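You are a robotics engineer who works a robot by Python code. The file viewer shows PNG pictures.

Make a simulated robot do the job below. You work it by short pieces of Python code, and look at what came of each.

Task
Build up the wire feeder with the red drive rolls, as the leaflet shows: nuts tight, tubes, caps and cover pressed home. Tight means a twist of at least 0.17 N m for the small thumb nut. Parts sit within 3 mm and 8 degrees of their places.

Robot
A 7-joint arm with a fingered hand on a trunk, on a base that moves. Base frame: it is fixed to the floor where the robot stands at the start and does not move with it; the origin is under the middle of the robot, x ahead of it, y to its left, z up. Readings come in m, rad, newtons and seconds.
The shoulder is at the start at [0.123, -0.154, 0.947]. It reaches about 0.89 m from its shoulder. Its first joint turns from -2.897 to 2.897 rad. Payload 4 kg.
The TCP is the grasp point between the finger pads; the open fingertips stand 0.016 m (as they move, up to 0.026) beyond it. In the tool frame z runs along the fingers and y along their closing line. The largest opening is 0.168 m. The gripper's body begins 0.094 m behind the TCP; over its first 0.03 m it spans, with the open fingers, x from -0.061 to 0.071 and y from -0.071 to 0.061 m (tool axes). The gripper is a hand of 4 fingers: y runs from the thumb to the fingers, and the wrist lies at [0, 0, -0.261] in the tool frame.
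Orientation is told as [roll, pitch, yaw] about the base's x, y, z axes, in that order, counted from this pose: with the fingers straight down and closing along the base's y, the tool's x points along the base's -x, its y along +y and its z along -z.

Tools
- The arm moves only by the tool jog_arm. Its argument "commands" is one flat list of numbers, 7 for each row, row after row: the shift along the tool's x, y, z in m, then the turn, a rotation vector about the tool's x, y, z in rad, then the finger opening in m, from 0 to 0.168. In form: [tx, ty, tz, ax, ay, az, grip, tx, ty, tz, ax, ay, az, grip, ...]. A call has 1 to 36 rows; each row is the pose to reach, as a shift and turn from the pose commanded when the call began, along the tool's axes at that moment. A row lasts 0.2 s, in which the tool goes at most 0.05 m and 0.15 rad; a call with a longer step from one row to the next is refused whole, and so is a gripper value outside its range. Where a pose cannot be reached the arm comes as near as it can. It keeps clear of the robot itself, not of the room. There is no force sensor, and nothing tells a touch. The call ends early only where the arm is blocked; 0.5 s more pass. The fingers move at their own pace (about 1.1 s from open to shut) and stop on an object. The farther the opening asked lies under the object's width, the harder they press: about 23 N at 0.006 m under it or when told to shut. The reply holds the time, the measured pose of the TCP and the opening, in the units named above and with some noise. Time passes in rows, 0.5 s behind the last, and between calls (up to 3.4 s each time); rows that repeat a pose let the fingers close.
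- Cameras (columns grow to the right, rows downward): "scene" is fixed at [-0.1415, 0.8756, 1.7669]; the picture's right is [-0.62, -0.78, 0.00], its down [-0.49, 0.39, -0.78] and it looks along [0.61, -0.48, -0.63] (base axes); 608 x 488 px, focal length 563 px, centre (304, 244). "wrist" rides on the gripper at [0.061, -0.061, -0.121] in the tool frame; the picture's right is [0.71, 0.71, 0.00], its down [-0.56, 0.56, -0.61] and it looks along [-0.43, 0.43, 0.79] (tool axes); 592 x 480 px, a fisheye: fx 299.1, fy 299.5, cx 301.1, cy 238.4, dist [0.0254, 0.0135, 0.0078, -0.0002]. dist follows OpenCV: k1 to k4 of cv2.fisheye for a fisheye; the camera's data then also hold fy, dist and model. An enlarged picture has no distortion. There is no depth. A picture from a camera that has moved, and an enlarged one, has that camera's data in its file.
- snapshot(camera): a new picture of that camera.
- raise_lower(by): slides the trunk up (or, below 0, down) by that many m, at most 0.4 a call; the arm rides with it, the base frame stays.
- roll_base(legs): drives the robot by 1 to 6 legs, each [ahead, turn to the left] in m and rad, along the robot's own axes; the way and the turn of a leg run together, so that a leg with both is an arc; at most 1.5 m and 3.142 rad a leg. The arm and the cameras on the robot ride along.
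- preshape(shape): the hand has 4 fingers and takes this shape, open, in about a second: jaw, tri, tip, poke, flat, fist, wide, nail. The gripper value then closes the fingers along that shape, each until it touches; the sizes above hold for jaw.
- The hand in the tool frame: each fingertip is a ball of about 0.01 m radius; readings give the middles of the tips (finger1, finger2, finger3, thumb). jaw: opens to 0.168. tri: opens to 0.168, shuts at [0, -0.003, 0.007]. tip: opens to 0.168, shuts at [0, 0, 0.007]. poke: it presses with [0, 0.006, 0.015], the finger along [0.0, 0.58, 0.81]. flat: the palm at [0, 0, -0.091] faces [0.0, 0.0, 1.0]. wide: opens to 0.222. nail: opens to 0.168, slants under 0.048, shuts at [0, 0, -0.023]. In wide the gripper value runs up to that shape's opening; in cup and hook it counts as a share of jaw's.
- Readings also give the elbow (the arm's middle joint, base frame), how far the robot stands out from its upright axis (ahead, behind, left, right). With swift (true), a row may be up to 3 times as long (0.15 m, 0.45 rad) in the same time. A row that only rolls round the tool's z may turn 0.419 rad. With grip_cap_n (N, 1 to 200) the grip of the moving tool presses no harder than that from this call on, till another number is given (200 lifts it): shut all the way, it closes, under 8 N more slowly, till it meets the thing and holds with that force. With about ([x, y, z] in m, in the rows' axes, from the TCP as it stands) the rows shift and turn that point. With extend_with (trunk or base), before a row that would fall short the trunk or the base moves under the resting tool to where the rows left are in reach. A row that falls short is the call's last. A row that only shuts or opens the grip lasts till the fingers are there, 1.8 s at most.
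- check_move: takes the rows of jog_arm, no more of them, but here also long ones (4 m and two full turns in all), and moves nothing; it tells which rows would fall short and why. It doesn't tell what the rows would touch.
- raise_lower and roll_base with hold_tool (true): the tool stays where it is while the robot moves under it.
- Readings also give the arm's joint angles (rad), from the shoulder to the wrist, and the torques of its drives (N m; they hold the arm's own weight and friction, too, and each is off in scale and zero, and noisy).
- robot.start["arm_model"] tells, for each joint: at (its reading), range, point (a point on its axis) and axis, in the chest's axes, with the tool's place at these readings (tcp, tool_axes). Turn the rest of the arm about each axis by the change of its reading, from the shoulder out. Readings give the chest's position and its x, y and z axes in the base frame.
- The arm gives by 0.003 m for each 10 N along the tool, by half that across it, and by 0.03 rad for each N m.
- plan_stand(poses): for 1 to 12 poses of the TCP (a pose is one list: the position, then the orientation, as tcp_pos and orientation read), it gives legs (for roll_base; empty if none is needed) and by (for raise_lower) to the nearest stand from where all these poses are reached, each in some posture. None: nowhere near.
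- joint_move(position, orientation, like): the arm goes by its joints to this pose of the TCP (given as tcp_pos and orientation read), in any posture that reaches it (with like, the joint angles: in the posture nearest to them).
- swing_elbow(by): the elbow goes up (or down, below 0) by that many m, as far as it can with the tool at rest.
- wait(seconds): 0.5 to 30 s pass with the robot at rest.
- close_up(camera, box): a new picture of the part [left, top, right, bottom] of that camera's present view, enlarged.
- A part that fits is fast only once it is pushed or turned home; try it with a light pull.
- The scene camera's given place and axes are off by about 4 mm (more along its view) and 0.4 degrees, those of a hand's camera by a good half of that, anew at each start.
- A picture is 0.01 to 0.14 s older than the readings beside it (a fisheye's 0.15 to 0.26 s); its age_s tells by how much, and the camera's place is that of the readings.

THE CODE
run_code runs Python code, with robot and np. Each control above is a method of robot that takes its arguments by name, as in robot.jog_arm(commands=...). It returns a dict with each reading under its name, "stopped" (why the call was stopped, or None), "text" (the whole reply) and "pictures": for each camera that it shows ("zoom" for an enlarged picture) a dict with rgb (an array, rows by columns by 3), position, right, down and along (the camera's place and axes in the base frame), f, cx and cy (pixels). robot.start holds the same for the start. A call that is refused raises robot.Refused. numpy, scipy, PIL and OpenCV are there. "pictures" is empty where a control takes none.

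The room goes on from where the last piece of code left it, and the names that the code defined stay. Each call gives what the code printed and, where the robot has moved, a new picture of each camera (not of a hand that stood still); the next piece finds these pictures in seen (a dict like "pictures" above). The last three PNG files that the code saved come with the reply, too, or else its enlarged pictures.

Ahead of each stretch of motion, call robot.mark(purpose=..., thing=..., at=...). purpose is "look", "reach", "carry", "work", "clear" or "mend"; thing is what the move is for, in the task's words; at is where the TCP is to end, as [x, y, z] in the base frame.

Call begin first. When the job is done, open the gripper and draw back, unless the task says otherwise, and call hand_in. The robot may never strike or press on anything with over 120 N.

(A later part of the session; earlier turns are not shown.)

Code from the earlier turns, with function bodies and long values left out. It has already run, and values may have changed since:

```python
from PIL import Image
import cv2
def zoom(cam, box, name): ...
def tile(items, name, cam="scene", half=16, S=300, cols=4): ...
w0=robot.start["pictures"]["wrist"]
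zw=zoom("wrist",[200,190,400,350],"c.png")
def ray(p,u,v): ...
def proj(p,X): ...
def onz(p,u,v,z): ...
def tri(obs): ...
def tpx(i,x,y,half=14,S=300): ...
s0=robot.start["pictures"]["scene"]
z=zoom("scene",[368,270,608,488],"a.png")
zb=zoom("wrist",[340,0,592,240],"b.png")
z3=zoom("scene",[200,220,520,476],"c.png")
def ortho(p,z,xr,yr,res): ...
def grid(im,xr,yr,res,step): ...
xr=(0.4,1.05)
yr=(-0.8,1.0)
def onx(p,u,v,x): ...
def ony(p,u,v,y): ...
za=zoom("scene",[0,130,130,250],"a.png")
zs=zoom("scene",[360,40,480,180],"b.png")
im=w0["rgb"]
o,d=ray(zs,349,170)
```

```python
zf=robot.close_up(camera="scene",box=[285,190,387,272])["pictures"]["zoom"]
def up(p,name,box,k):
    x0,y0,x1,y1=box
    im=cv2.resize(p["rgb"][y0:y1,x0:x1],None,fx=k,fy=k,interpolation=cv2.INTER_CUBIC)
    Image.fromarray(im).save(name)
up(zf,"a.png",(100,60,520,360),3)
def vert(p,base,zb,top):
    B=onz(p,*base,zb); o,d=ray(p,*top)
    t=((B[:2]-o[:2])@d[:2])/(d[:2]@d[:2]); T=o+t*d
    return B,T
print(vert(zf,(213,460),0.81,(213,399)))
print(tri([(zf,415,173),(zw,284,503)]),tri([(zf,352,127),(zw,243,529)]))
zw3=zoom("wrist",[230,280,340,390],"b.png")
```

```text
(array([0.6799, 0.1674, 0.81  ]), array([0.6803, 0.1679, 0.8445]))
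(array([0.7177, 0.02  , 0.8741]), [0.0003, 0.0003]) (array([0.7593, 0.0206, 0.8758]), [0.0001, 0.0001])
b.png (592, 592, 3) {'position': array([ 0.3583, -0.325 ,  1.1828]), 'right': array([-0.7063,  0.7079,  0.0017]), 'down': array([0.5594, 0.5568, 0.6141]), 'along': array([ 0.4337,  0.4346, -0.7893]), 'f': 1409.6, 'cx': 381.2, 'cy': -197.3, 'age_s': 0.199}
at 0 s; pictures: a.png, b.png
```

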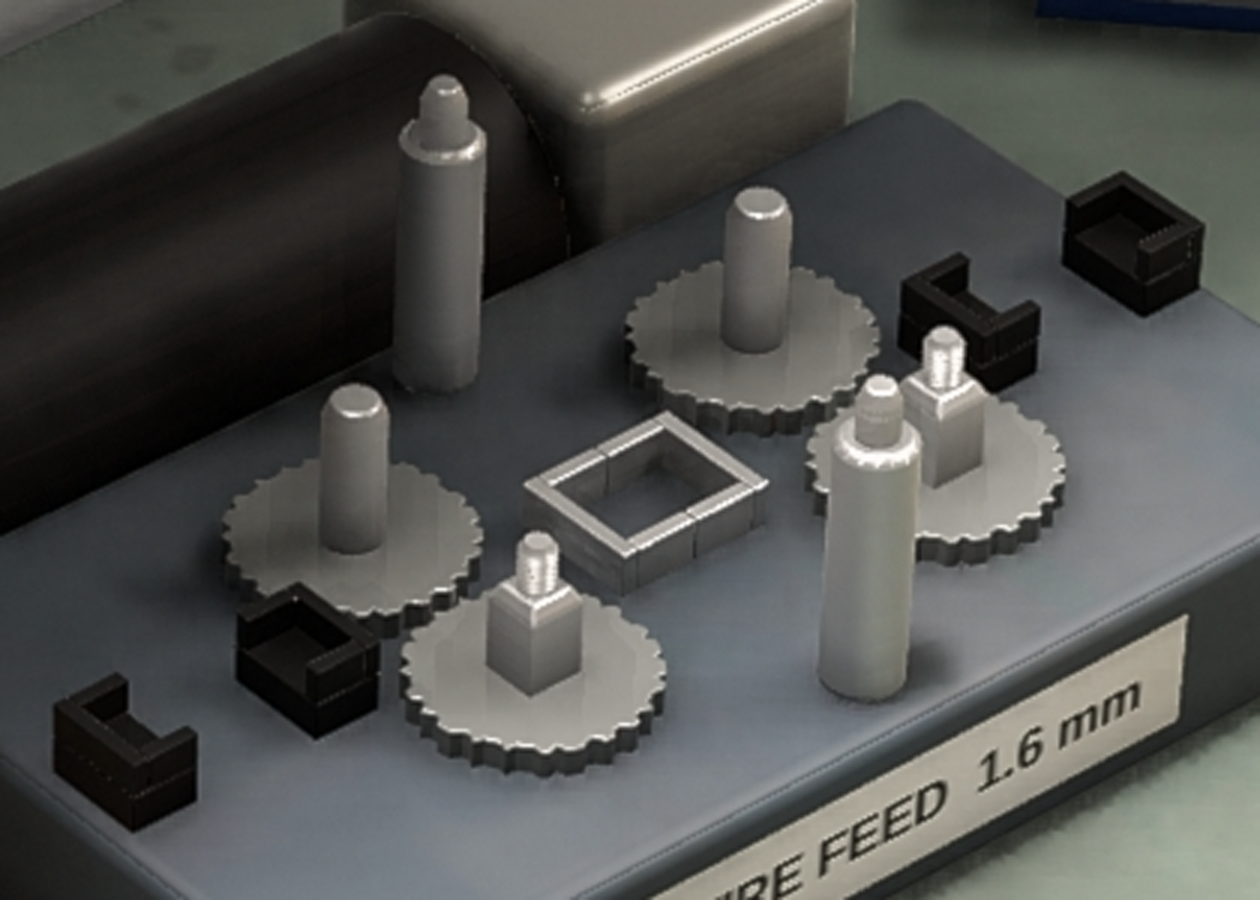

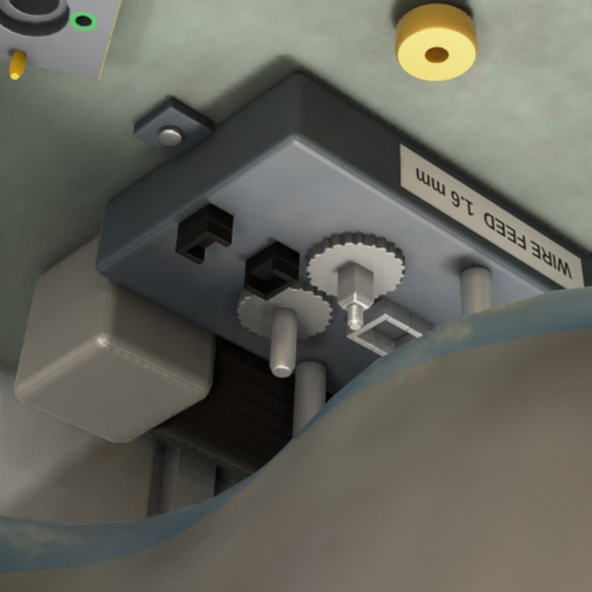

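```python
def F(x,y): return (100+(x+0.5)/3-0.5, 60+(y+0.5)/3-0.5)
zt=0.844
print("corners",[onz(zf,*uv,zt) for uv in [(43,265),(213,400),(580,200),(400,90)]])
print("postF",vert(zf,F(863,675),zt,F(880,384)),vert(zf,F(863,675),zt,F(877,443))[1])
print("postB",vert(zf,F(436,368),zt,F(444,83)),vert(zf,F(436,368),zt,F(443,141))[1])
zg=0.849
print("gear edge",vert(zf,F(540,775),zt,F(540,751)))
print("D1",vert(zf,F(534,669),zg,F(538,542)),vert(zf,F(534,669),zg,F(536,597))[1])
print("D2",vert(zf,F(936,463),zg,F(944,335)))
print("P1",vert(zf,F(353,536),zg,F(355,400)))
print("P2",vert(zf,F(753,335),zg,F(760,202)))
print("sq",[onz(zf,*F(*uv),zg) for uv in [(487,664),(531,693),(581,666)]])
print("socket",vert(zf,F(626,592),zt,F(627,557)),[onz(zf,*F(*uv),0.851) for uv in [(523,484),(627,557),(769,484),(666,411)]],[onz(zf,*F(*uv),0.851) for uv in [(549,486),(628,541),(744,484),(665,428)]])
print("clip1",vert(zf,F(135,830),zt,F(135,760)),[onz(zf,*F(*uv),0.857) for uv in [(53,706),(135,762),(198,732),(118,673)]])
print("clip2",[onz(zf,*F(*uv),0.857) for uv in [(236,612),(318,672),(379,640),(298,582)]])
print("clip3",[onz(zf,*F(*uv),0.857) for uv in [(900,283),(982,337),(1041,306),(961,252)]])
print("clip4",[onz(zf,*F(*uv),0.857) for uv in [(1063,200),(1147,256),(1204,226),(1122,171)]])
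print("gearbox",tri([(zf,296,93),(zw3,103,340)]))
r=robot.check_move(commands=[0,0,0.1,0,0,0,0.1]); print(r)
```

```text
corners [array([0.7987, 0.1679, 0.844 ]), array([0.6802, 0.168 , 0.844 ]), array([ 0.684 , -0.0536,  0.844 ]), array([ 0.7999, -0.048 ,  0.844 ])]
postF (array([0.6926, 0.0572, 0.844 ]), array([0.6928, 0.0574, 0.8975])) [0.6927 0.0573 0.8869]
postB (array([0.7897, 0.0575, 0.844 ]), array([0.7897, 0.0576, 0.8973])) [0.7897 0.0575 0.8866]
gear edge (array([0.7045, 0.1098, 0.844 ]), array([0.7046, 0.1099, 0.8485]))
D1 (array([0.7192, 0.0985, 0.849 ]), array([0.7193, 0.0986, 0.8726])) [0.7193 0.0986 0.8624]
D2 (array([0.7194, 0.0185, 0.849 ]), array([0.7195, 0.0186, 0.873 ]))
P1 (array([0.7603, 0.0988, 0.849 ]), array([0.7604, 0.0989, 0.8744]))
P2 (array([0.7608, 0.0185, 0.849 ]), array([0.7609, 0.0185, 0.8741]))
sq [array([0.7244, 0.1031, 0.849 ]), array([0.7152, 0.1025, 0.849 ]), array([0.7155, 0.0926, 0.849 ])]
socket (array([0.7294, 0.0715, 0.844 ]), array([0.7295, 0.0715, 0.8506])) [array([0.7523, 0.0723, 0.851 ]), array([0.7291, 0.0719, 0.851 ]), array([0.7293, 0.0435, 0.851 ]), array([0.7526, 0.0435, 0.851 ])] [array([0.7495, 0.0696, 0.851 ]), array([0.7319, 0.0692, 0.851 ]), array([0.7316, 0.0464, 0.851 ]), array([0.7495, 0.0465, 0.851 ])]
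clip1 (array([0.7314, 0.1639, 0.844 ]), array([0.7315, 0.164 , 0.857 ])) [array([0.7486, 0.1654, 0.857 ]), array([0.7311, 0.1642, 0.857 ]), array([0.7308, 0.1528, 0.857 ]), array([0.7487, 0.1532, 0.857 ])]
clip2 [array([0.7491, 0.1307, 0.857 ]), array([0.7308, 0.1303, 0.857 ]), array([0.731 , 0.1185, 0.857 ]), array([0.749, 0.119, 0.857])]
clip3 [array([ 0.749 , -0.0005,  0.857 ]), array([ 0.7309, -0.0009,  0.857 ]), array([ 0.7312, -0.0133,  0.857 ]), array([ 0.7491, -0.0133,  0.857 ])]
clip4 [array([ 0.7494, -0.0349,  0.857 ]), array([ 0.7306, -0.0349,  0.857 ]), array([ 0.7308, -0.0472,  0.857 ]), array([ 0.7493, -0.0473,  0.857 ])]
gearbox (array([ 0.8377, -0.0141,  0.8401]), [0.0033, 0.0033])
{'stopped': None, 'text': 'every row is in reach\nfingertips at the last pose, as now bent (base frame): [[0.326, -0.264, 0.956], [0.419, -0.171, 0.956], [0.512, -0.264, 0.956], [0.419, -0.357, 0.956]]', 'every row is in reach': '', 'fingertips at the last pose, as now bent (base frame)': [[0.326, -0.264, 0.956], [0.419, -0.171, 0.956], [0.512, -0.264, 0.956], [0.419, -0.357, 0.956]], 'pictures': {}}
at 0 s; pictures: scene, wrist
```

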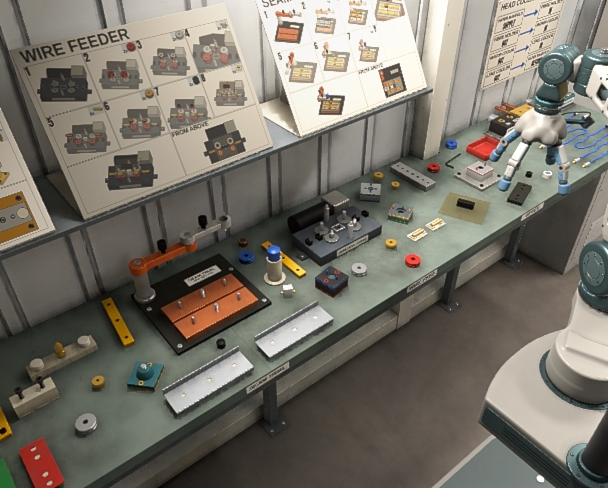

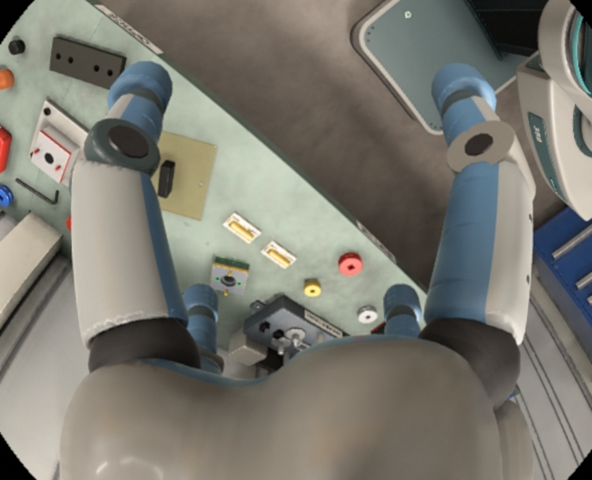

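```python
from scipy.spatial.transform import Rotation as Rot, Slerp
r=robot.snapshot(camera="wrist"); print(r.keys()); print(r["text"])
P=[];A=[]
for i in range(12):
    p=robot.snapshot(camera="wrist")["pictures"]["wrist"]; P.append(p["position"]);A.append(p["along"])
print(np.mean(P,0),np.std(P,0),np.mean(A,0),np.std(A,0))
R0=np.diag([-1.,1,-1])
def RPY(r,p,y): return Rot.from_euler("xyz",[r,p,y]).as_matrix()@R0
def toRPY(R): return Rot.from_matrix(R@R0.T).as_euler("xyz")
AM=robot.start["arm_model"]
def fk(q):
    R=np.eye(3);t=np.zeros(3);pts=[];axs=[]
    for i in range(7):
        a=np.array(AM["axis"][i]);a=a/np.linalg.norm(a);p=np.array(AM["point"][i])
        pts.append(R@p+t);axs.append(R@a)
        Ri=Rot.from_rotvec(a*(q[i]-AM["at"][i])).as_matrix()
        t=R@(p-Ri@p)+t;R=R@Ri
    return R@np.array(AM["tcp"])+t, R@np.array(AM["tool_axes"]).T, np.array(pts), np.array(axs)
print(fk(np.zeros(7)))
Rc=np.stack([w0["right"],w0["down"],w0["along"]],1)
Rt=RPY(*robot.start["orientation"])
print(Rt.T@Rc, Rt.T@(w0["position"]-np.array(robot.start["tcp_pos"])))
zr=tile([(413,261),(433,168),(288,291),(417,235),(435,225),(465,206)],"a.png",half=28,S=400,cols=3)
```

```text
dict_keys(['stopped', 'text', 'taken', 'pictures'])
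taken
[ 0.3583 -0.325   1.1828] [0. 0. 0.] [ 0.4337  0.4346 -0.7893] [0. 0. 0.]
(array([0.2258, 0.0001, 0.8096]), array([[ 0.0001, -1.    , -0.0001],
       [ 1.    ,  0.0001,  0.    ],
       [-0.    , -0.0001,  1.    ]]), array([[ 0.06  ,  0.    , -0.1597],
       [ 0.2259,  0.0001, -0.0797],
       [ 0.226 ,  0.0001,  0.0001],
       [ 0.2619,  0.    ,  0.2623],
       [ 0.2259,  0.0001,  0.4739],
       [ 0.2259,  0.0001,  0.5488],
       [ 0.2259,  0.0001,  0.6188]]), array([[ 0.    , -0.0001, -1.    ],
       [-0.    , -0.0001, -1.    ],
       [-0.    ,  1.    , -0.    ],
       [-0.    ,  1.    , -0.    ],
       [ 1.    , -0.    ,  0.    ],
       [ 0.    ,  1.    , -0.    ],
       [-0.0001,  0.    ,  1.    ]]))
[[ 0.7056 -0.56   -0.4341]
 [ 0.7086  0.5569  0.4334]
 [-0.001  -0.6135  0.7897]] [ 0.06   -0.0608 -0.1209]
at 0 s; pictures: a.png
```

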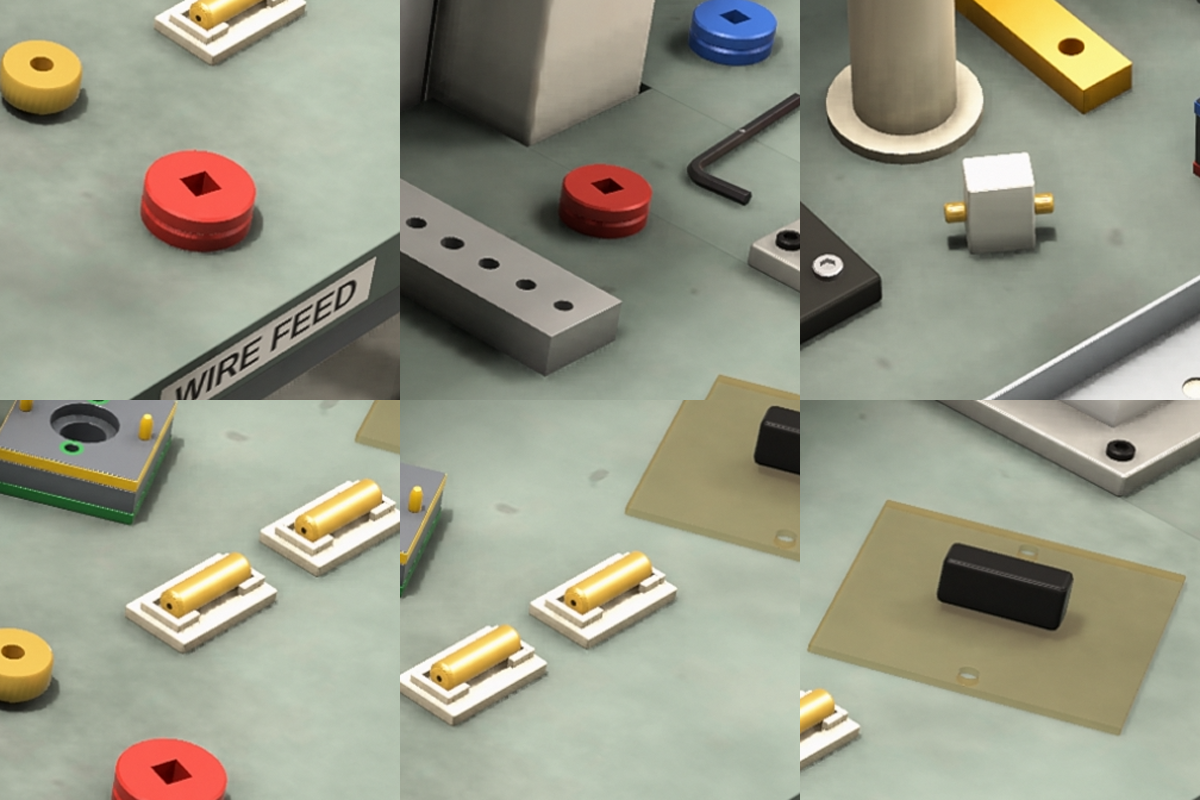

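```python
LOG=[]
class S: pass
st=S(); st.p=np.array([0.4186,-0.2635,1.0621]); st.R=RPY(0,0,0); st.g=0.168; st.last=robot.start
def upd(r,show=True):
    st.last=r; LOG.append({k:v for k,v in r.items() if k!="pictures"})
    if show:
        p=np.array(r["tcp_pos"]);R=RPY(*r["orientation"])
        print("stopped",r["stopped"],"| tcp",p,"rpy",r["orientation"],"w",r["width"],"| err mm",np.round((p-st.p)*1e3,1),"rot",np.round(Rot.from_matrix(R@st.R.T).as_rotvec(),3))
        print("  q",r["joint angles"],"tau",r["joint torques"],"elbow",r["elbow"],"chest",r["chest position"])
        print("  tips",r["fingertips"])
    return r
def path(wps,v=0.04,w=0.12,ease=True,blend=0.0):
    # wps: list of (p,R,g); returns list of poses sampled along a (blended) polyline
    P=[st.p]+[np.array(x[0],float) for x in wps]; Rs=[st.R]+[x[1] for x in wps]; G=[st.g]+[x[2] for x in wps]
    vs=[x[3] if len(x)>3 else v for x in wps]
    T=[0]
    for i in range(len(wps)):
        T.append(T[-1]+max(np.linalg.norm(P[i+1]-P[i])/vs[i],Rot.from_matrix(Rs[i].T@Rs[i+1]).magnitude()/w,1e-3))
    T=np.array(T);P=np.array(P); sl=Slerp(T,Rot.from_matrix(Rs))
    def at(t):
        t=np.clip(t,0,T[-1]); return np.array([np.interp(t,T,P[:,k]) for k in range(3)]),sl(t),np.interp(t,T,G)
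    n=int(np.ceil(T[-1]-1e-6)); n=max(n,1)
    if ease and n>=3:
        inc=np.ones(n+1);inc[0]=inc[-1]=0.5
    else: inc=np.ones(n)
    ts=np.cumsum(inc)/inc.sum()*T[-1]
    out=[]
    for t in ts:
        p,R,g=at(t)
        b=min(blend,t,T[-1]-t)
        if b>0:
            p=np.mean([at(t+s)[0] for s in np.linspace(-b,b,7)],0)
        out.append((p,R.as_matrix(),g))
    return out
def rows(poses):
    c=[]
    for p,R,g in poses:
        c+=list(st.R.T@(p-st.p))+list(Rot.from_matrix(st.R.T@R).as_rotvec())+[float(g)]
    return [float(x) for x in c]
def run(poses,show=True,**kw):
    r=robot.jog_arm(commands=rows(poses),**kw)
    st.p,st.R,st.g=poses[-1][0].copy(),poses[-1][1].copy(),poses[-1][2]
    upd(r,show)
    if r["stopped"]: print("!!",r["text"])
    return r
def chk(poses): 
    t=robot.check_move(commands=rows(poses))["text"]; print(len(poses),"rows:",t); return t.startswith("every")
def go(*wps,v=0.04,w=0.12,blend=0.0,ease=True,**kw):
    return run(path(list(wps),v,w,ease,blend),**kw)
robot.mark(purpose="reach",thing="red drive roll",at=[0.50,-0.13,1.04])
upd(robot.preshape(shape="tip"))
ps_=path([([0.50,-0.13,1.04],RPY(0,-0.35,0),0.07)])
chk(ps_)
```

```text
stopped None | tcp [ 0.4182 -0.264   1.0619] rpy [0.001, 0.0, 0.001] w 0.1678 | err mm [-0.4 -0.5 -0.2] rot [0.001 0.    0.001]
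  q [1.183, -0.667, 0.033, 1.538, -0.742, 1.571, -1.346] tau [0.6, -0.44, -8.02, -7.14, 0.05, 0.05, -0.03] elbow [0.1631, -0.1735, 1.2858] chest [0.0002, -0.0, 1.0259]
  tips [[0.1201, 0.0004, -0.0086], [0.0006, 0.093, 0.0069], [-0.1206, 0.0001, -0.0085], [-0.0005, -0.0926, 0.007]]
5 rows: every row is in reach
fingertips at the last pose, as now bent (base frame): [[0.384, -0.13, 1.008], [0.502, -0.037, 1.034], [0.61, -0.13, 1.09], [0.502, -0.223, 1.034]]
at 1 s; pictures: scene, wrist
```

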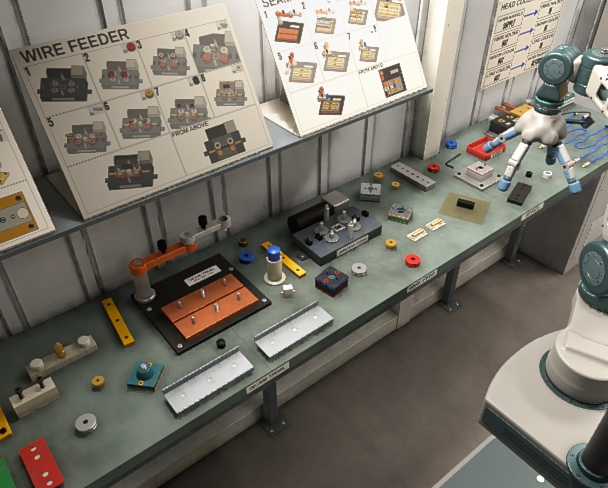

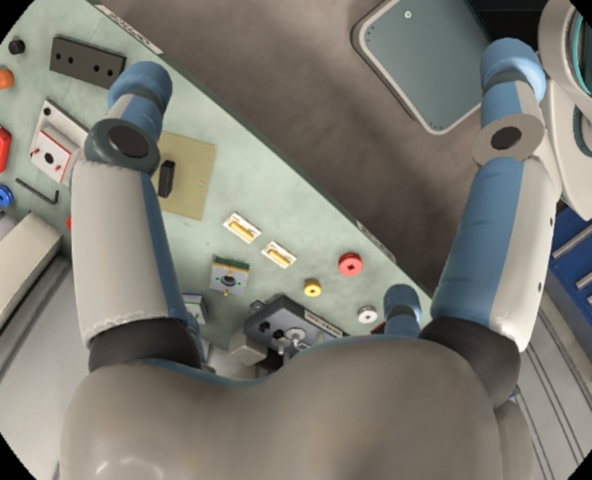

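```python
w1=seen["wrist"]
print({k:v for k,v in w1.items() if k!="rgb"})
CAMR=RPY(0,0,0).T@np.stack([w0["right"],w0["down"],w0["along"]],1); CAMP=np.array([0.0605,-0.061,-0.121])
def camat(p,R):
    Rc=R@CAMR; d=dict(w1); d.update(position=np.array(p)+R@CAMP,right=Rc[:,0],down=Rc[:,1],along=Rc[:,2]); return d
im=w1["rgb"].copy()
ys=np.arange(-0.245,0.9,0.02)
for col,(p,R) in [((255,0,0),([0.50,-0.13,1.04],RPY(0,-0.35,0))),((0,255,0),([0.52,-0.08,1.06],RPY(0,-0.35,0.3))),((0,0,255),([0.52,-0.08,1.1],RPY(0,-0.35,0.0)))]:
    c=camat(p,R)
    for u,v in proj(c,[[0.735,y,1.16] for y in ys]): cv2.circle(im,(int(u),int(v)),2,col,-1)
    for u,v in proj(c,[[0.74,0.058,0.86]]): cv2.circle(im,(int(u),int(v)),6,col,1)
Image.fromarray(im).save("a.png")
```

```text
{'position': array([ 0.3583, -0.325 ,  1.1827]), 'right': array([-0.7063,  0.7079,  0.0017]), 'down': array([0.5595, 0.5567, 0.6141]), 'along': array([ 0.4337,  0.4346, -0.7893]), 'f': 299.1, 'cx': 301.1, 'cy': 238.4, 'fy': 299.5, 'dist': array([ 0.0254,  0.0135,  0.0078, -0.0002]), 'model': 'fisheye', 'age_s': 0.199}
at 1 s; pictures: a.png
```

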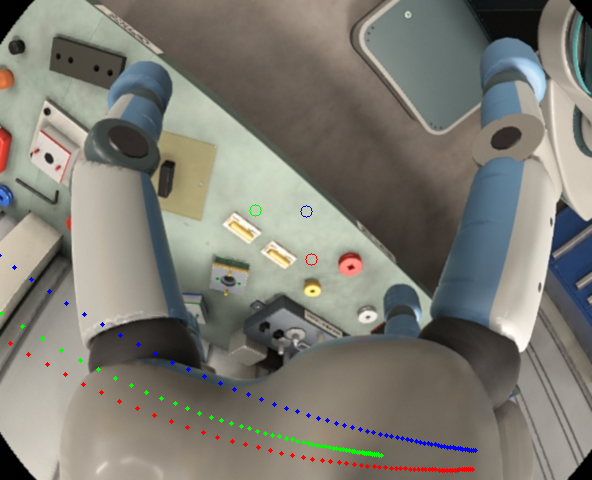

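```python
r=run(ps_)
W=[dict(pic=r["pictures"]["wrist"],p=np.array(r["tcp_pos"]),R=RPY(*r["orientation"]))]
print({k:v for k,v in r["pictures"]["wrist"].items() if k!="rgb"})
zl=zoom("wrist",[0,280,130,410],"a.png")
zh=zoom("scene",[400,60,608,240],"b.png")
zf2=zoom("wrist",[250,200,370,320],"c.png")
```

```text
stopped None | tcp [ 0.5005 -0.1298  1.0405] rpy [0.0, -0.351, -0.003] w 0.0736 | err mm [0.5 0.2 0.5] rot [-0.    -0.001 -0.003]
  q [2.115, -1.981, 0.84, 0.401, -1.229, 1.522, -0.466] tau [0.61, -1.0, -15.9, -6.52, 0.31, -0.3, -0.02] elbow [0.1918, -0.1705, 1.1745] chest [0.0001, -0.0, 1.0258]
  tips [[0.1237, 0.0004, -0.013], [0.0002, 0.0478, 0.007], [-0.1242, -0.0002, -0.0134], [-0.0003, -0.0463, 0.0064]]
Traceback (most recent call last):
  File "code19", line 3, in <module>
    W=[dict(pic=r["pictures"]["wrist"],p=np.array(r["tcp_pos"]),R=RPY(*r["orientation"]))]
                ~~~~~~~~~~~~~^^^^^^^^^
KeyError: 'wrist'
at 3 s; pictures: scene, wrist
```

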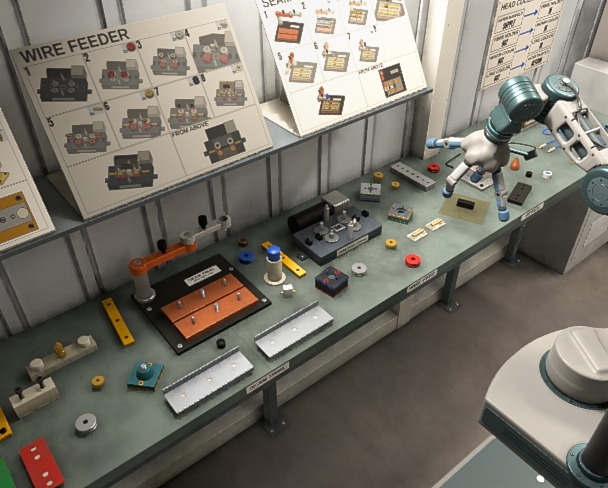

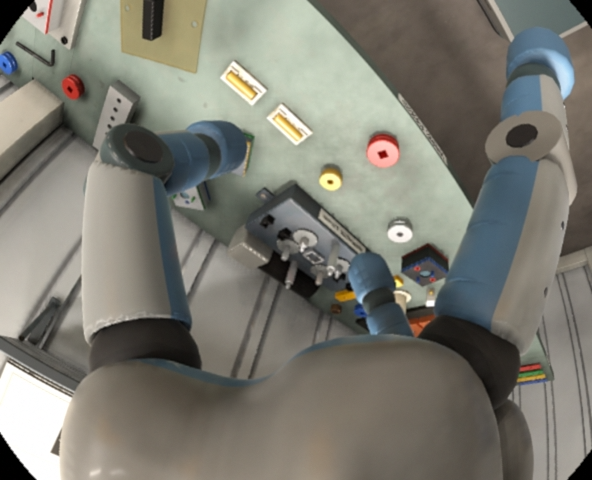

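```python
def snap(cam="wrist"): return robot.snapshot(camera=cam)["pictures"][cam]
def zz(cam,box): return robot.close_up(camera=cam,box=[float(b) for b in box])["pictures"]["zoom"]
w2=snap(); print({k:v for k,v in w2.items() if k!="rgb"})
zl=zoom("wrist",[0,290,110,400],"a.png")
zh=zoom("scene",[415,70,595,230],"b.png")
zf2=zoom("wrist",[255,200,365,310],"c.png")
```

```text
{'position': array([ 0.4012, -0.1906,  1.1336]), 'right': array([-0.6634,  0.7082, -0.2417]), 'down': array([0.314 , 0.5566, 0.7691]), 'along': array([ 0.6792,  0.4343, -0.5916]), 'f': 299.1, 'cx': 301.1, 'cy': 238.4, 'fy': 299.5, 'dist': array([ 0.0254,  0.0135,  0.0078, -0.0002]), 'model': 'fisheye', 'age_s': 0.202}
a.png (592, 592, 3) {'position': array([ 0.4012, -0.1906,  1.1336]), 'right': array([-0.6634,  0.7082, -0.2417]), 'down': array([0.314 , 0.5566, 0.7691]), 'along': array([ 0.6792,  0.4343, -0.5916]), 'f': 655.6, 'cx': 1075.7, 'cy': -57.6, 'age_s': 0.202}
b.png (488, 608, 3) {'position': array([-0.1415,  0.8756,  1.7669]), 'right': array([-0.6226, -0.7826,  0.    ]), 'down': array([-0.4933,  0.3925, -0.7763]), 'along': array([ 0.6075, -0.4833, -0.6304]), 'f': 1718.3, 'cx': -309.1, 'cy': 530.7, 'age_s': 0.077}
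c.png (592, 592, 3) {'position': array([ 0.4012, -0.1906,  1.1336]), 'right': array([-0.6634,  0.7082, -0.2417]), 'down': array([0.314 , 0.5566, 0.7691]), 'along': array([ 0.6792,  0.4343, -0.5916]), 'f': 1562.6, 'cx': 247.0, 'cy': 205.0, 'age_s': 0.202}
at 3 s; pictures: a.png, b.png, c.png
```

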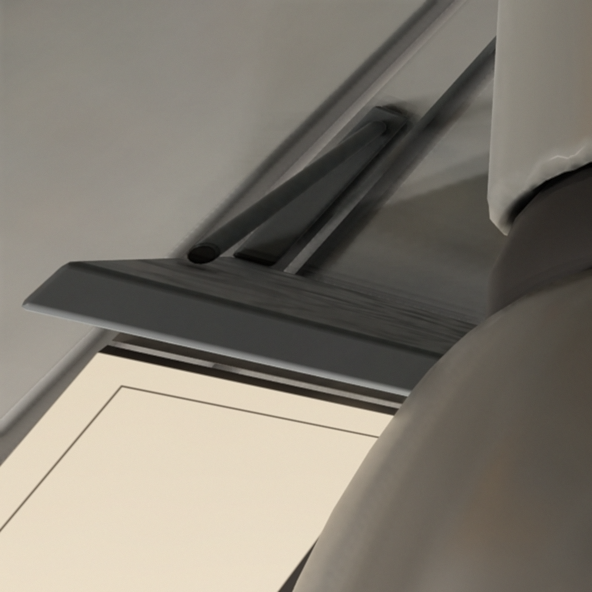

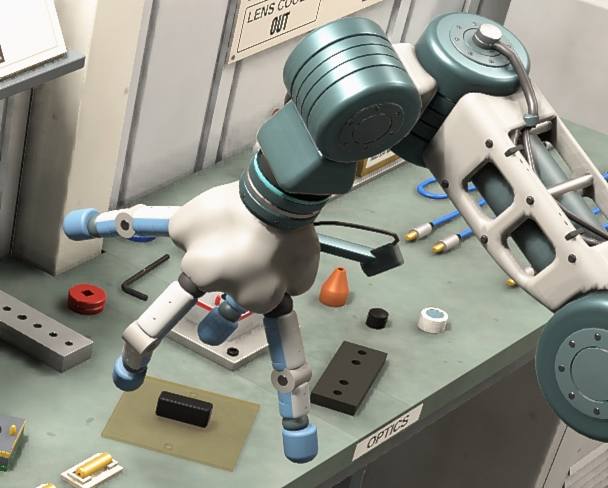

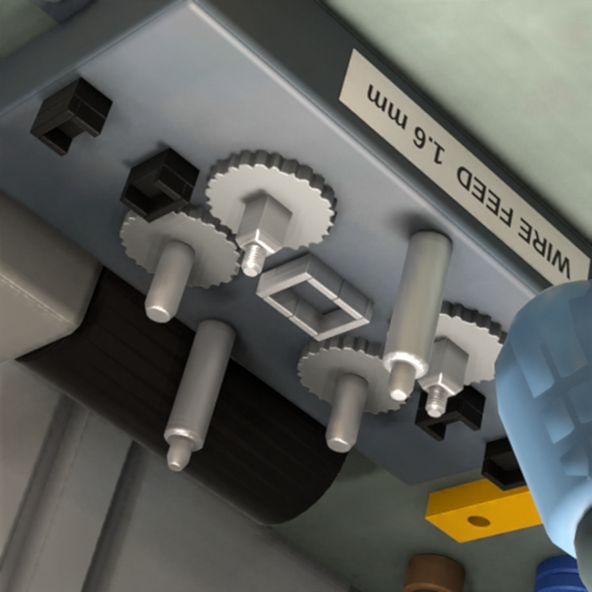

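```python
print("top corner",tri([(zs,350,168),(zl,22,306)]))
print("bottom corner",tri([(zs,349,181),(zl,70,262)]))
print("leaflet corner",tri([(zs,324,157),(zl,122,386)]))
print("bracket",onx(zl,400,115,0.93), onz(zl,203,253,1.14))
print("D2",tri([(zf,*F(944,335)),(zf2,252,269)]))
print("D1",tri([(zf,*F(538,542)),(zf2,435,410)]))
print("P2",tri([(zf,*F(760,202)),(zf2,158,314)]))
print("P1",tri([(zf,*F(355,400)),(zf2,339,445)]))
print("PF",tri([(zf,*F(880,384)),(zf2,399,396)]))
print("PB",tri([(zf,*F(444,83)),(zf2,176,465)]))
# wrist outline
p,R,pts,axs=fk(st.last["joint angles"]); pts=pts+np.array(st.last["chest position"])
print(p+np.array(st.last["chest position"]),pts,axs)
im=zh["rgb"].copy()
def circ(im,p,c,a,r,col):
    a=np.array(a,float);a/=np.linalg.norm(a); u=np.cross(a,[0.3,0.2,1]);u/=np.linalg.norm(u);v=np.cross(a,u)
    t=np.linspace(0,2*np.pi,60); uv=proj(p,np.array(c)+r*np.outer(np.cos(t),u)+r*np.outer(np.sin(t),v))
    cv2.polylines(im,[np.round(uv*16).astype(np.int32)],False,col,1,cv2.LINE_AA,4)
for s in (-0.035,0.035): circ(im,zh,pts[5]+s*axs[5],axs[5],0.04,(255,0,0))
for s in (-0.035,0.035): circ(im,zh,pts[4]+s*axs[4],axs[4],0.04,(255,255,0))
Image.fromarray(cv2.resize(im,None,fx=1.6,fy=1.6,interpolation=cv2.INTER_CUBIC)).save("a.png")
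```

```text
top corner (array([ 0.7341, -0.2544,  1.1662]), [0.0076, 0.0076])
bottom corner (array([ 0.7341, -0.2547,  1.1556]), [0.0071, 0.0071])
leaflet corner (array([ 0.7388, -0.2268,  1.1795]), [0.0062, 0.0062])
bracket [ 0.93   -0.2451  1.0824] [ 0.5171 -0.2072  1.14  ]
D2 (array([0.7179, 0.0205, 0.8755]), [0.0005, 0.0005])
D1 (array([0.7165, 0.1016, 0.8767]), [0.0008, 0.0008])
P2 (array([0.7598, 0.0203, 0.8773]), [0.0016, 0.0016])
P1 (array([0.7581, 0.1016, 0.8788]), [0.0016, 0.0016])
PF (array([0.6889, 0.0617, 0.9029]), [0.0009, 0.0009])
PB (array([0.7868, 0.0608, 0.9024]), [0.0018, 0.0018])
[ 0.5005 -0.1297  1.0398] [[ 0.0601  0.      0.8661]
 [-0.0258 -0.142   0.9461]
 [-0.0257 -0.142   1.0259]
 [ 0.1915 -0.1713  1.1742]
 [ 0.3784 -0.1965  1.2768]
 [ 0.4113 -0.1297  1.2849]
 [ 0.4353 -0.1297  1.2191]] [[ 0.     -0.0001 -1.    ]
 [ 0.     -0.0001 -1.    ]
 [ 0.1336  0.991  -0.    ]
 [ 0.1336  0.991  -0.    ]
 [ 0.321  -0.0434 -0.9461]
 [-0.8386  0.4512 -0.3052]
 [ 0.3421  0.0003 -0.9397]]
at 3 s; pictures: a.png
```

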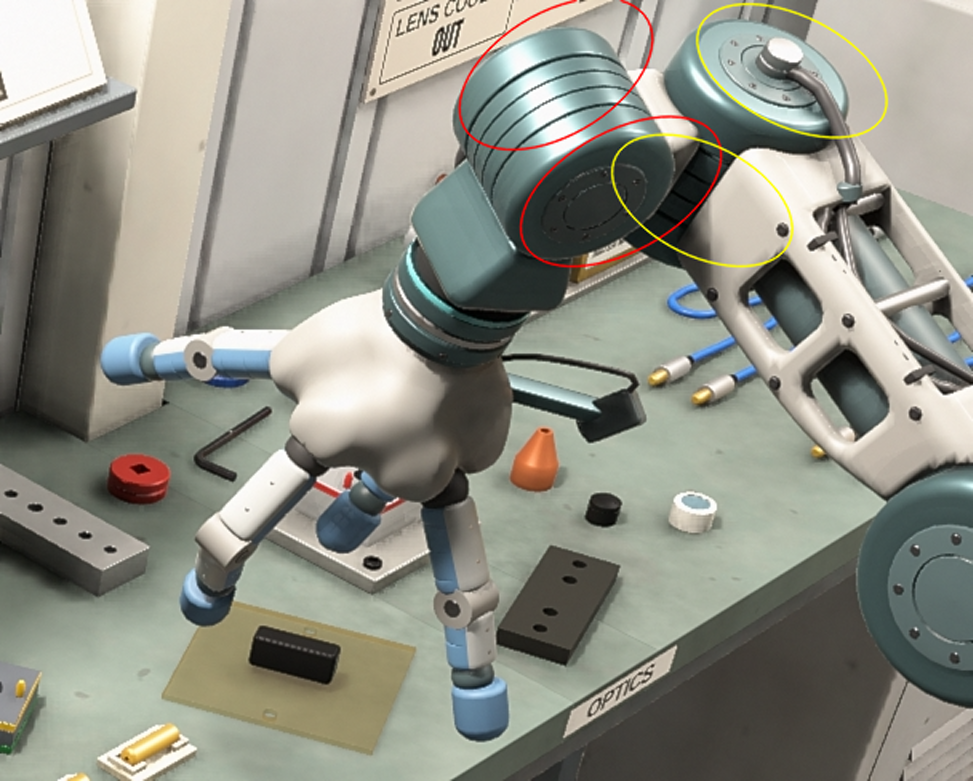

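```python
from scipy.optimize import least_squares
from scipy.ndimage import map_coordinates, gaussian_filter
def zat(cam,X,base=None,half=None):
    b=base if base is not None else (s0 if cam=="scene" else snap("wrist"))
    u,v=proj(b,X)[0]
    if cam=="scene":
        hw,hh=51,41; u=np.clip(u,hw,608-hw); v=np.clip(v,hh,488-hh)
    else:
        hw=hh=half or 45; u=np.clip(u,hw,592-hw); v=np.clip(v,hh,480-hh)
    return zz(cam,[round(u-hw),round(v-hh),round(u+hw),round(v+hh)])
def crop(p,uv,half,S=300,marks=()):
    k=S/(2*half); M=np.array([[k,0,S/2-k*uv[0]],[0,k,S/2-k*uv[1]]])
    im=cv2.warpAffine(p["rgb"],M,(S,S),flags=cv2.INTER_CUBIC)
    for m,col in marks:
        m=np.atleast_2d(m); q=m*k+M[:,2]
        if len(m)==1:
            cv2.drawMarker(im,tuple(int(round(a)) for a in q[0]),col,cv2.MARKER_CROSS,9,1)
        else: cv2.polylines(im,[np.round(q*16).astype(np.int32)],False,col,1,cv2.LINE_AA,4)
    return im
def sheet(ims,name,cols=4):
    ims=list(ims)
    while len(ims)%cols: ims.append(np.zeros_like(ims[0]))
    Image.fromarray(np.vstack([np.hstack(ims[i:i+cols]) for i in range(0,len(ims),cols)])).save(name)
def ring(C,r,n=48,R=np.eye(3),a0=0,a1=2*np.pi):
    t=np.linspace(a0,a1,n); return np.array(C)+(np.stack([r*np.cos(t),r*np.sin(t),0*t],1))@R.T
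def square(C,s,yaw,n=8,R=np.eye(3),s2=None,m=0.8):
    s2=s2 or s; out=[]; t=np.linspace(-m,m,n); o=np.ones(n)
    for a,b in [(o,t),(-t,o),(-o,-t),(t,-o)]: out.append(np.stack([a*s/2,b*s2/2,0*t],1))
    return np.array(C)+np.vstack(out)@Rot.from_rotvec([0,0,yaw]).as_matrix().T@R.T
def edgefit(p,fn,x0,search=(6,3,2),sig=1.0,prior=None):
    # fn(x)->(N,3) points, listed along an outline; fits x to the colour edges
    img=[gaussian_filter(p["rgb"][:,:,k].astype(float),sig) for k in range(3)]
    x=np.array(x0,float)
    for s in search:
        uv=proj(p,fn(x)); 
        d1=np.roll(uv,-1,0)-uv; d0=uv-np.roll(uv,1,0)
        n1=np.linalg.norm(d1,axis=1); n0=np.linalg.norm(d0,axis=1)
        t=np.where(((n1<n0*0.8)&(n1>1e-6)|(n0<1e-6))[:,None],d1,np.where(((n0<n1*0.8)|(n1<1e-6))[:,None],d0,d0+d1)); t/=np.linalg.norm(t,axis=1)[:,None]+1e-9
        nr=np.stack([-t[:,1],t[:,0]],1)
        o=np.arange(-s-1,s+1.01,0.25); q=uv[:,None,:]+o[None,:,None]*nr[:,None,:]
        pr=np.stack([map_coordinates(c,[q[...,1],q[...,0]],order=1,mode="nearest") for c in img],-1)
        g=np.linalg.norm(pr[:,4:]-pr[:,:-4],axis=2); oo=o[2:-2]
        i=np.argmax(g*np.exp(-0.3*(oo/s)**2),1); gm=g[np.arange(len(i)),i]
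        ww=np.clip(g-0.7*gm[:,None],0,None)*(abs(oo[None]-oo[i][:,None])<=1.5); off=(ww*oo).sum(1)/(ww.sum(1)+1e-9)
        e=uv+off[:,None]*nr; wt=np.clip(gm/np.percentile(gm,60),0,1)
        def res(x):
            r=((proj(p,fn(x))-e)*nr).sum(1)*wt
            return r if prior is None else np.r_[r,(x-x0)*prior]
        so=least_squares(res,x,loss="cauchy",f_scale=0.5,x_scale="jac"); x=so.x
    return x,float(np.median(abs(so.fun)))
def fitring(p,C,r,**kw):
    x,e=edgefit(p,lambda x:ring([x[0],x[1],C[2]],x[2]),[C[0],C[1],r],**kw)
    return np.array([x[0],x[1],C[2]]),x[2],e
def fitsq(p,C,s,yaw,**kw):
    x,e=edgefit(p,lambda x:square([x[0],x[1],C[2]],x[2],x[3]),[C[0],C[1],s,yaw],**kw)
    return np.array([x[0],x[1],C[2]]),x[2],x[3],e
zA=zoom("wrist",[300,110,440,250],"a.png")
zB=zoom("wrist",[0,0,120,120],"b.png")
zC=zoom("wrist",[110,0,320,160],"c.png")
```

```text
a.png (592, 592, 3) {'position': array([ 0.4012, -0.1906,  1.1336]), 'right': array([-0.6634,  0.7082, -0.2417]), 'down': array([0.314 , 0.5566, 0.7691]), 'along': array([ 0.6792,  0.4343, -0.5916]), 'f': 1109.8, 'cx': 4.2, 'cy': 544.0, 'age_s': 0.202}
b.png (592, 592, 3) {'position': array([ 0.4012, -0.1906,  1.1336]), 'right': array([-0.6634,  0.7082, -0.2417]), 'down': array([0.314 , 0.5566, 0.7691]), 'along': array([ 0.6792,  0.4343, -0.5916]), 'f': 353.7, 'cx': 758.2, 'cy': 758.2, 'age_s': 0.202}
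c.png (592, 592, 3) {'position': array([ 0.4012, -0.1906,  1.1336]), 'right': array([-0.6634,  0.7082, -0.2417]), 'down': array([0.314 , 0.5566, 0.7691]), 'along': array([ 0.6792,  0.4343, -0.5916]), 'f': 587.1, 'cx': 545.6, 'cy': 714.4, 'age_s': 0.202}
at 3 s; pictures: a.png, b.png, c.png
```

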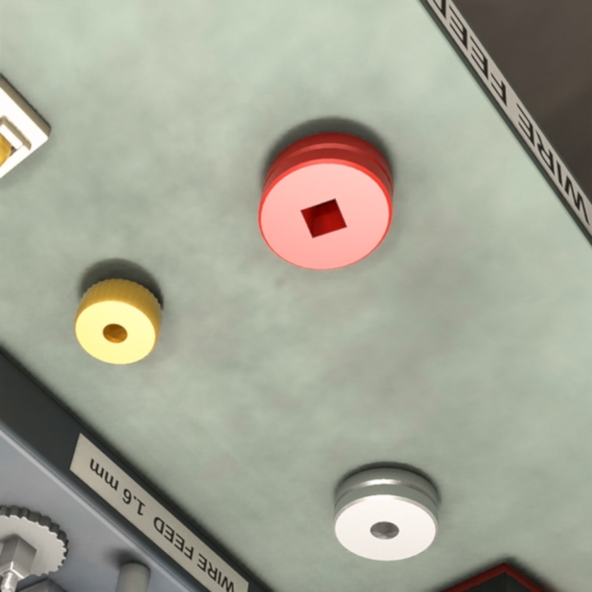

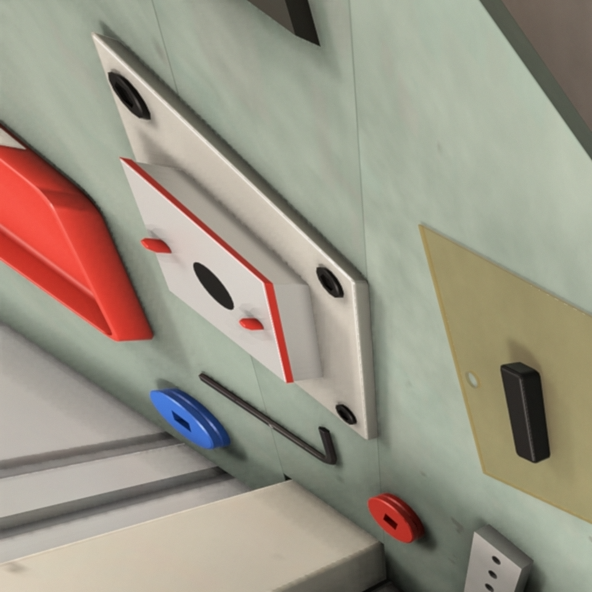

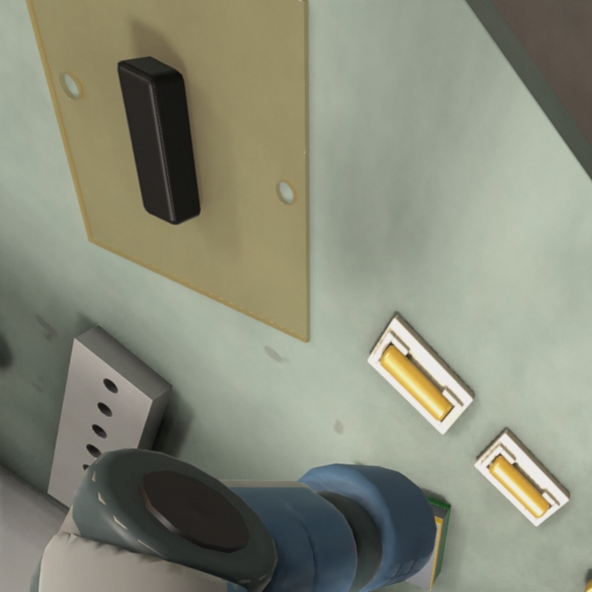

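```python
OBS=[]
def addobs(name,p,uv,sig=0.5):
    kind="scene" if abs(p["position"][2]-1.7669)<1e-3 and not p.get("corr") else "wrist"
    OBS.append(dict(n=name,kind=kind,p={k:v for k,v in p.items() if k!="rgb"},uv=np.array(uv,float),sig=sig))
def obsring(name,p,uv,z,r,ims,half=30,sig=0.5,**kw):
    C=onz(p,*uv,z); C,r,e=fitring(p,C,r,**kw); uv=proj(p,C)[0]; addobs(name,p,uv,sig)
    ims.append(crop(p,uv,half,200,[(proj(p,ring(C,r)),(0,255,0))])); print(name,C,round(r,4),round(e,2))
def obssq(name,p,uv,z,s,yaw,ims,half=30,sig=0.5,**kw):
    C=onz(p,*uv,z); C,s,yaw,e=fitsq(p,C,s,yaw,**kw); uv=proj(p,C)[0]; addobs(name,p,uv,sig)
    ims.append(crop(p,uv,half,200,[(proj(p,square(C,s,yaw,m=1)),(0,255,0))])); print(name,C,round(s,4),round(np.degrees(yaw),1),round(e,2))
ims=[]
print([onz(zA,*uv,0.827) for uv in [(301,210),(335,198),(347,227),(313,238)]])
print([onz(*tpx(9,*uv),0.827) for uv in [(437,726),(465,717),(485,733),(456,741)]])
z_=0.827
for p,uv in [(tpx(0,151,130)[0],tpx(0,151,130)[1:]),(zw,(332,346)),(zA,(115,333))]: obsring("nutA",p,uv,z_,0.0042,ims,search=(3,2))
for p,uv in [(tpx(10,752,724)[0],tpx(10,752,724)[1:]),(zw,(489,424)),(zA,(384,530))]: obsring("grey1",p,uv,z_,0.0053,ims,search=(3,2))
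for p,uv in [(tpx(8,150,726)[0],tpx(8,150,726)[1:]),(zw,(438,280)),(zA,(324,218))]: obssq("red1",p,uv,z_,0.0105,0.5,ims,search=(3,2,2))
sheet(ims,"a.png",cols=3)
zo=zz("scene",[420,125,522,207]); Image.fromarray(zo["rgb"]).save("b.png")
zcv=zz("scene",[405,175,507,257]); Image.fromarray(zcv["rgb"]).save("c.png")
```

```text
[array([ 0.5419, -0.033 ,  0.827 ]), array([ 0.5314, -0.0305,  0.827 ]), array([ 0.5343, -0.0196,  0.827 ]), array([ 0.5448, -0.0224,  0.827 ])]
[array([ 0.8204, -0.4109,  0.827 ]), array([ 0.8187, -0.4212,  0.827 ]), array([ 0.809 , -0.4189,  0.827 ]), array([ 0.8113, -0.4089,  0.827 ])]
nutA [ 0.6264 -0.0309  0.827 ] 0.0042 0.04
nutA [ 0.6233 -0.0309  0.827 ] 0.0042 0.02
nutA [ 0.624  -0.0301  0.827 ] 0.0044 0.02
grey1 [0.6041 0.1051 0.827 ] 0.0052 0.04
grey1 [0.6009 0.1056 0.827 ] 0.0051 0.03
grey1 [0.6021 0.1096 0.827 ] 0.0054 0.04
red1 [ 0.5436 -0.0266  0.827 ] 0.0119 -9.5 0.26
red1 [ 0.539  -0.0275  0.827 ] 0.0125 0.2 0.41
red1 [ 0.5372 -0.0263  0.827 ] 0.0109 26.0 0.47
at 3 s; pictures: a.png, b.png, c.png
```

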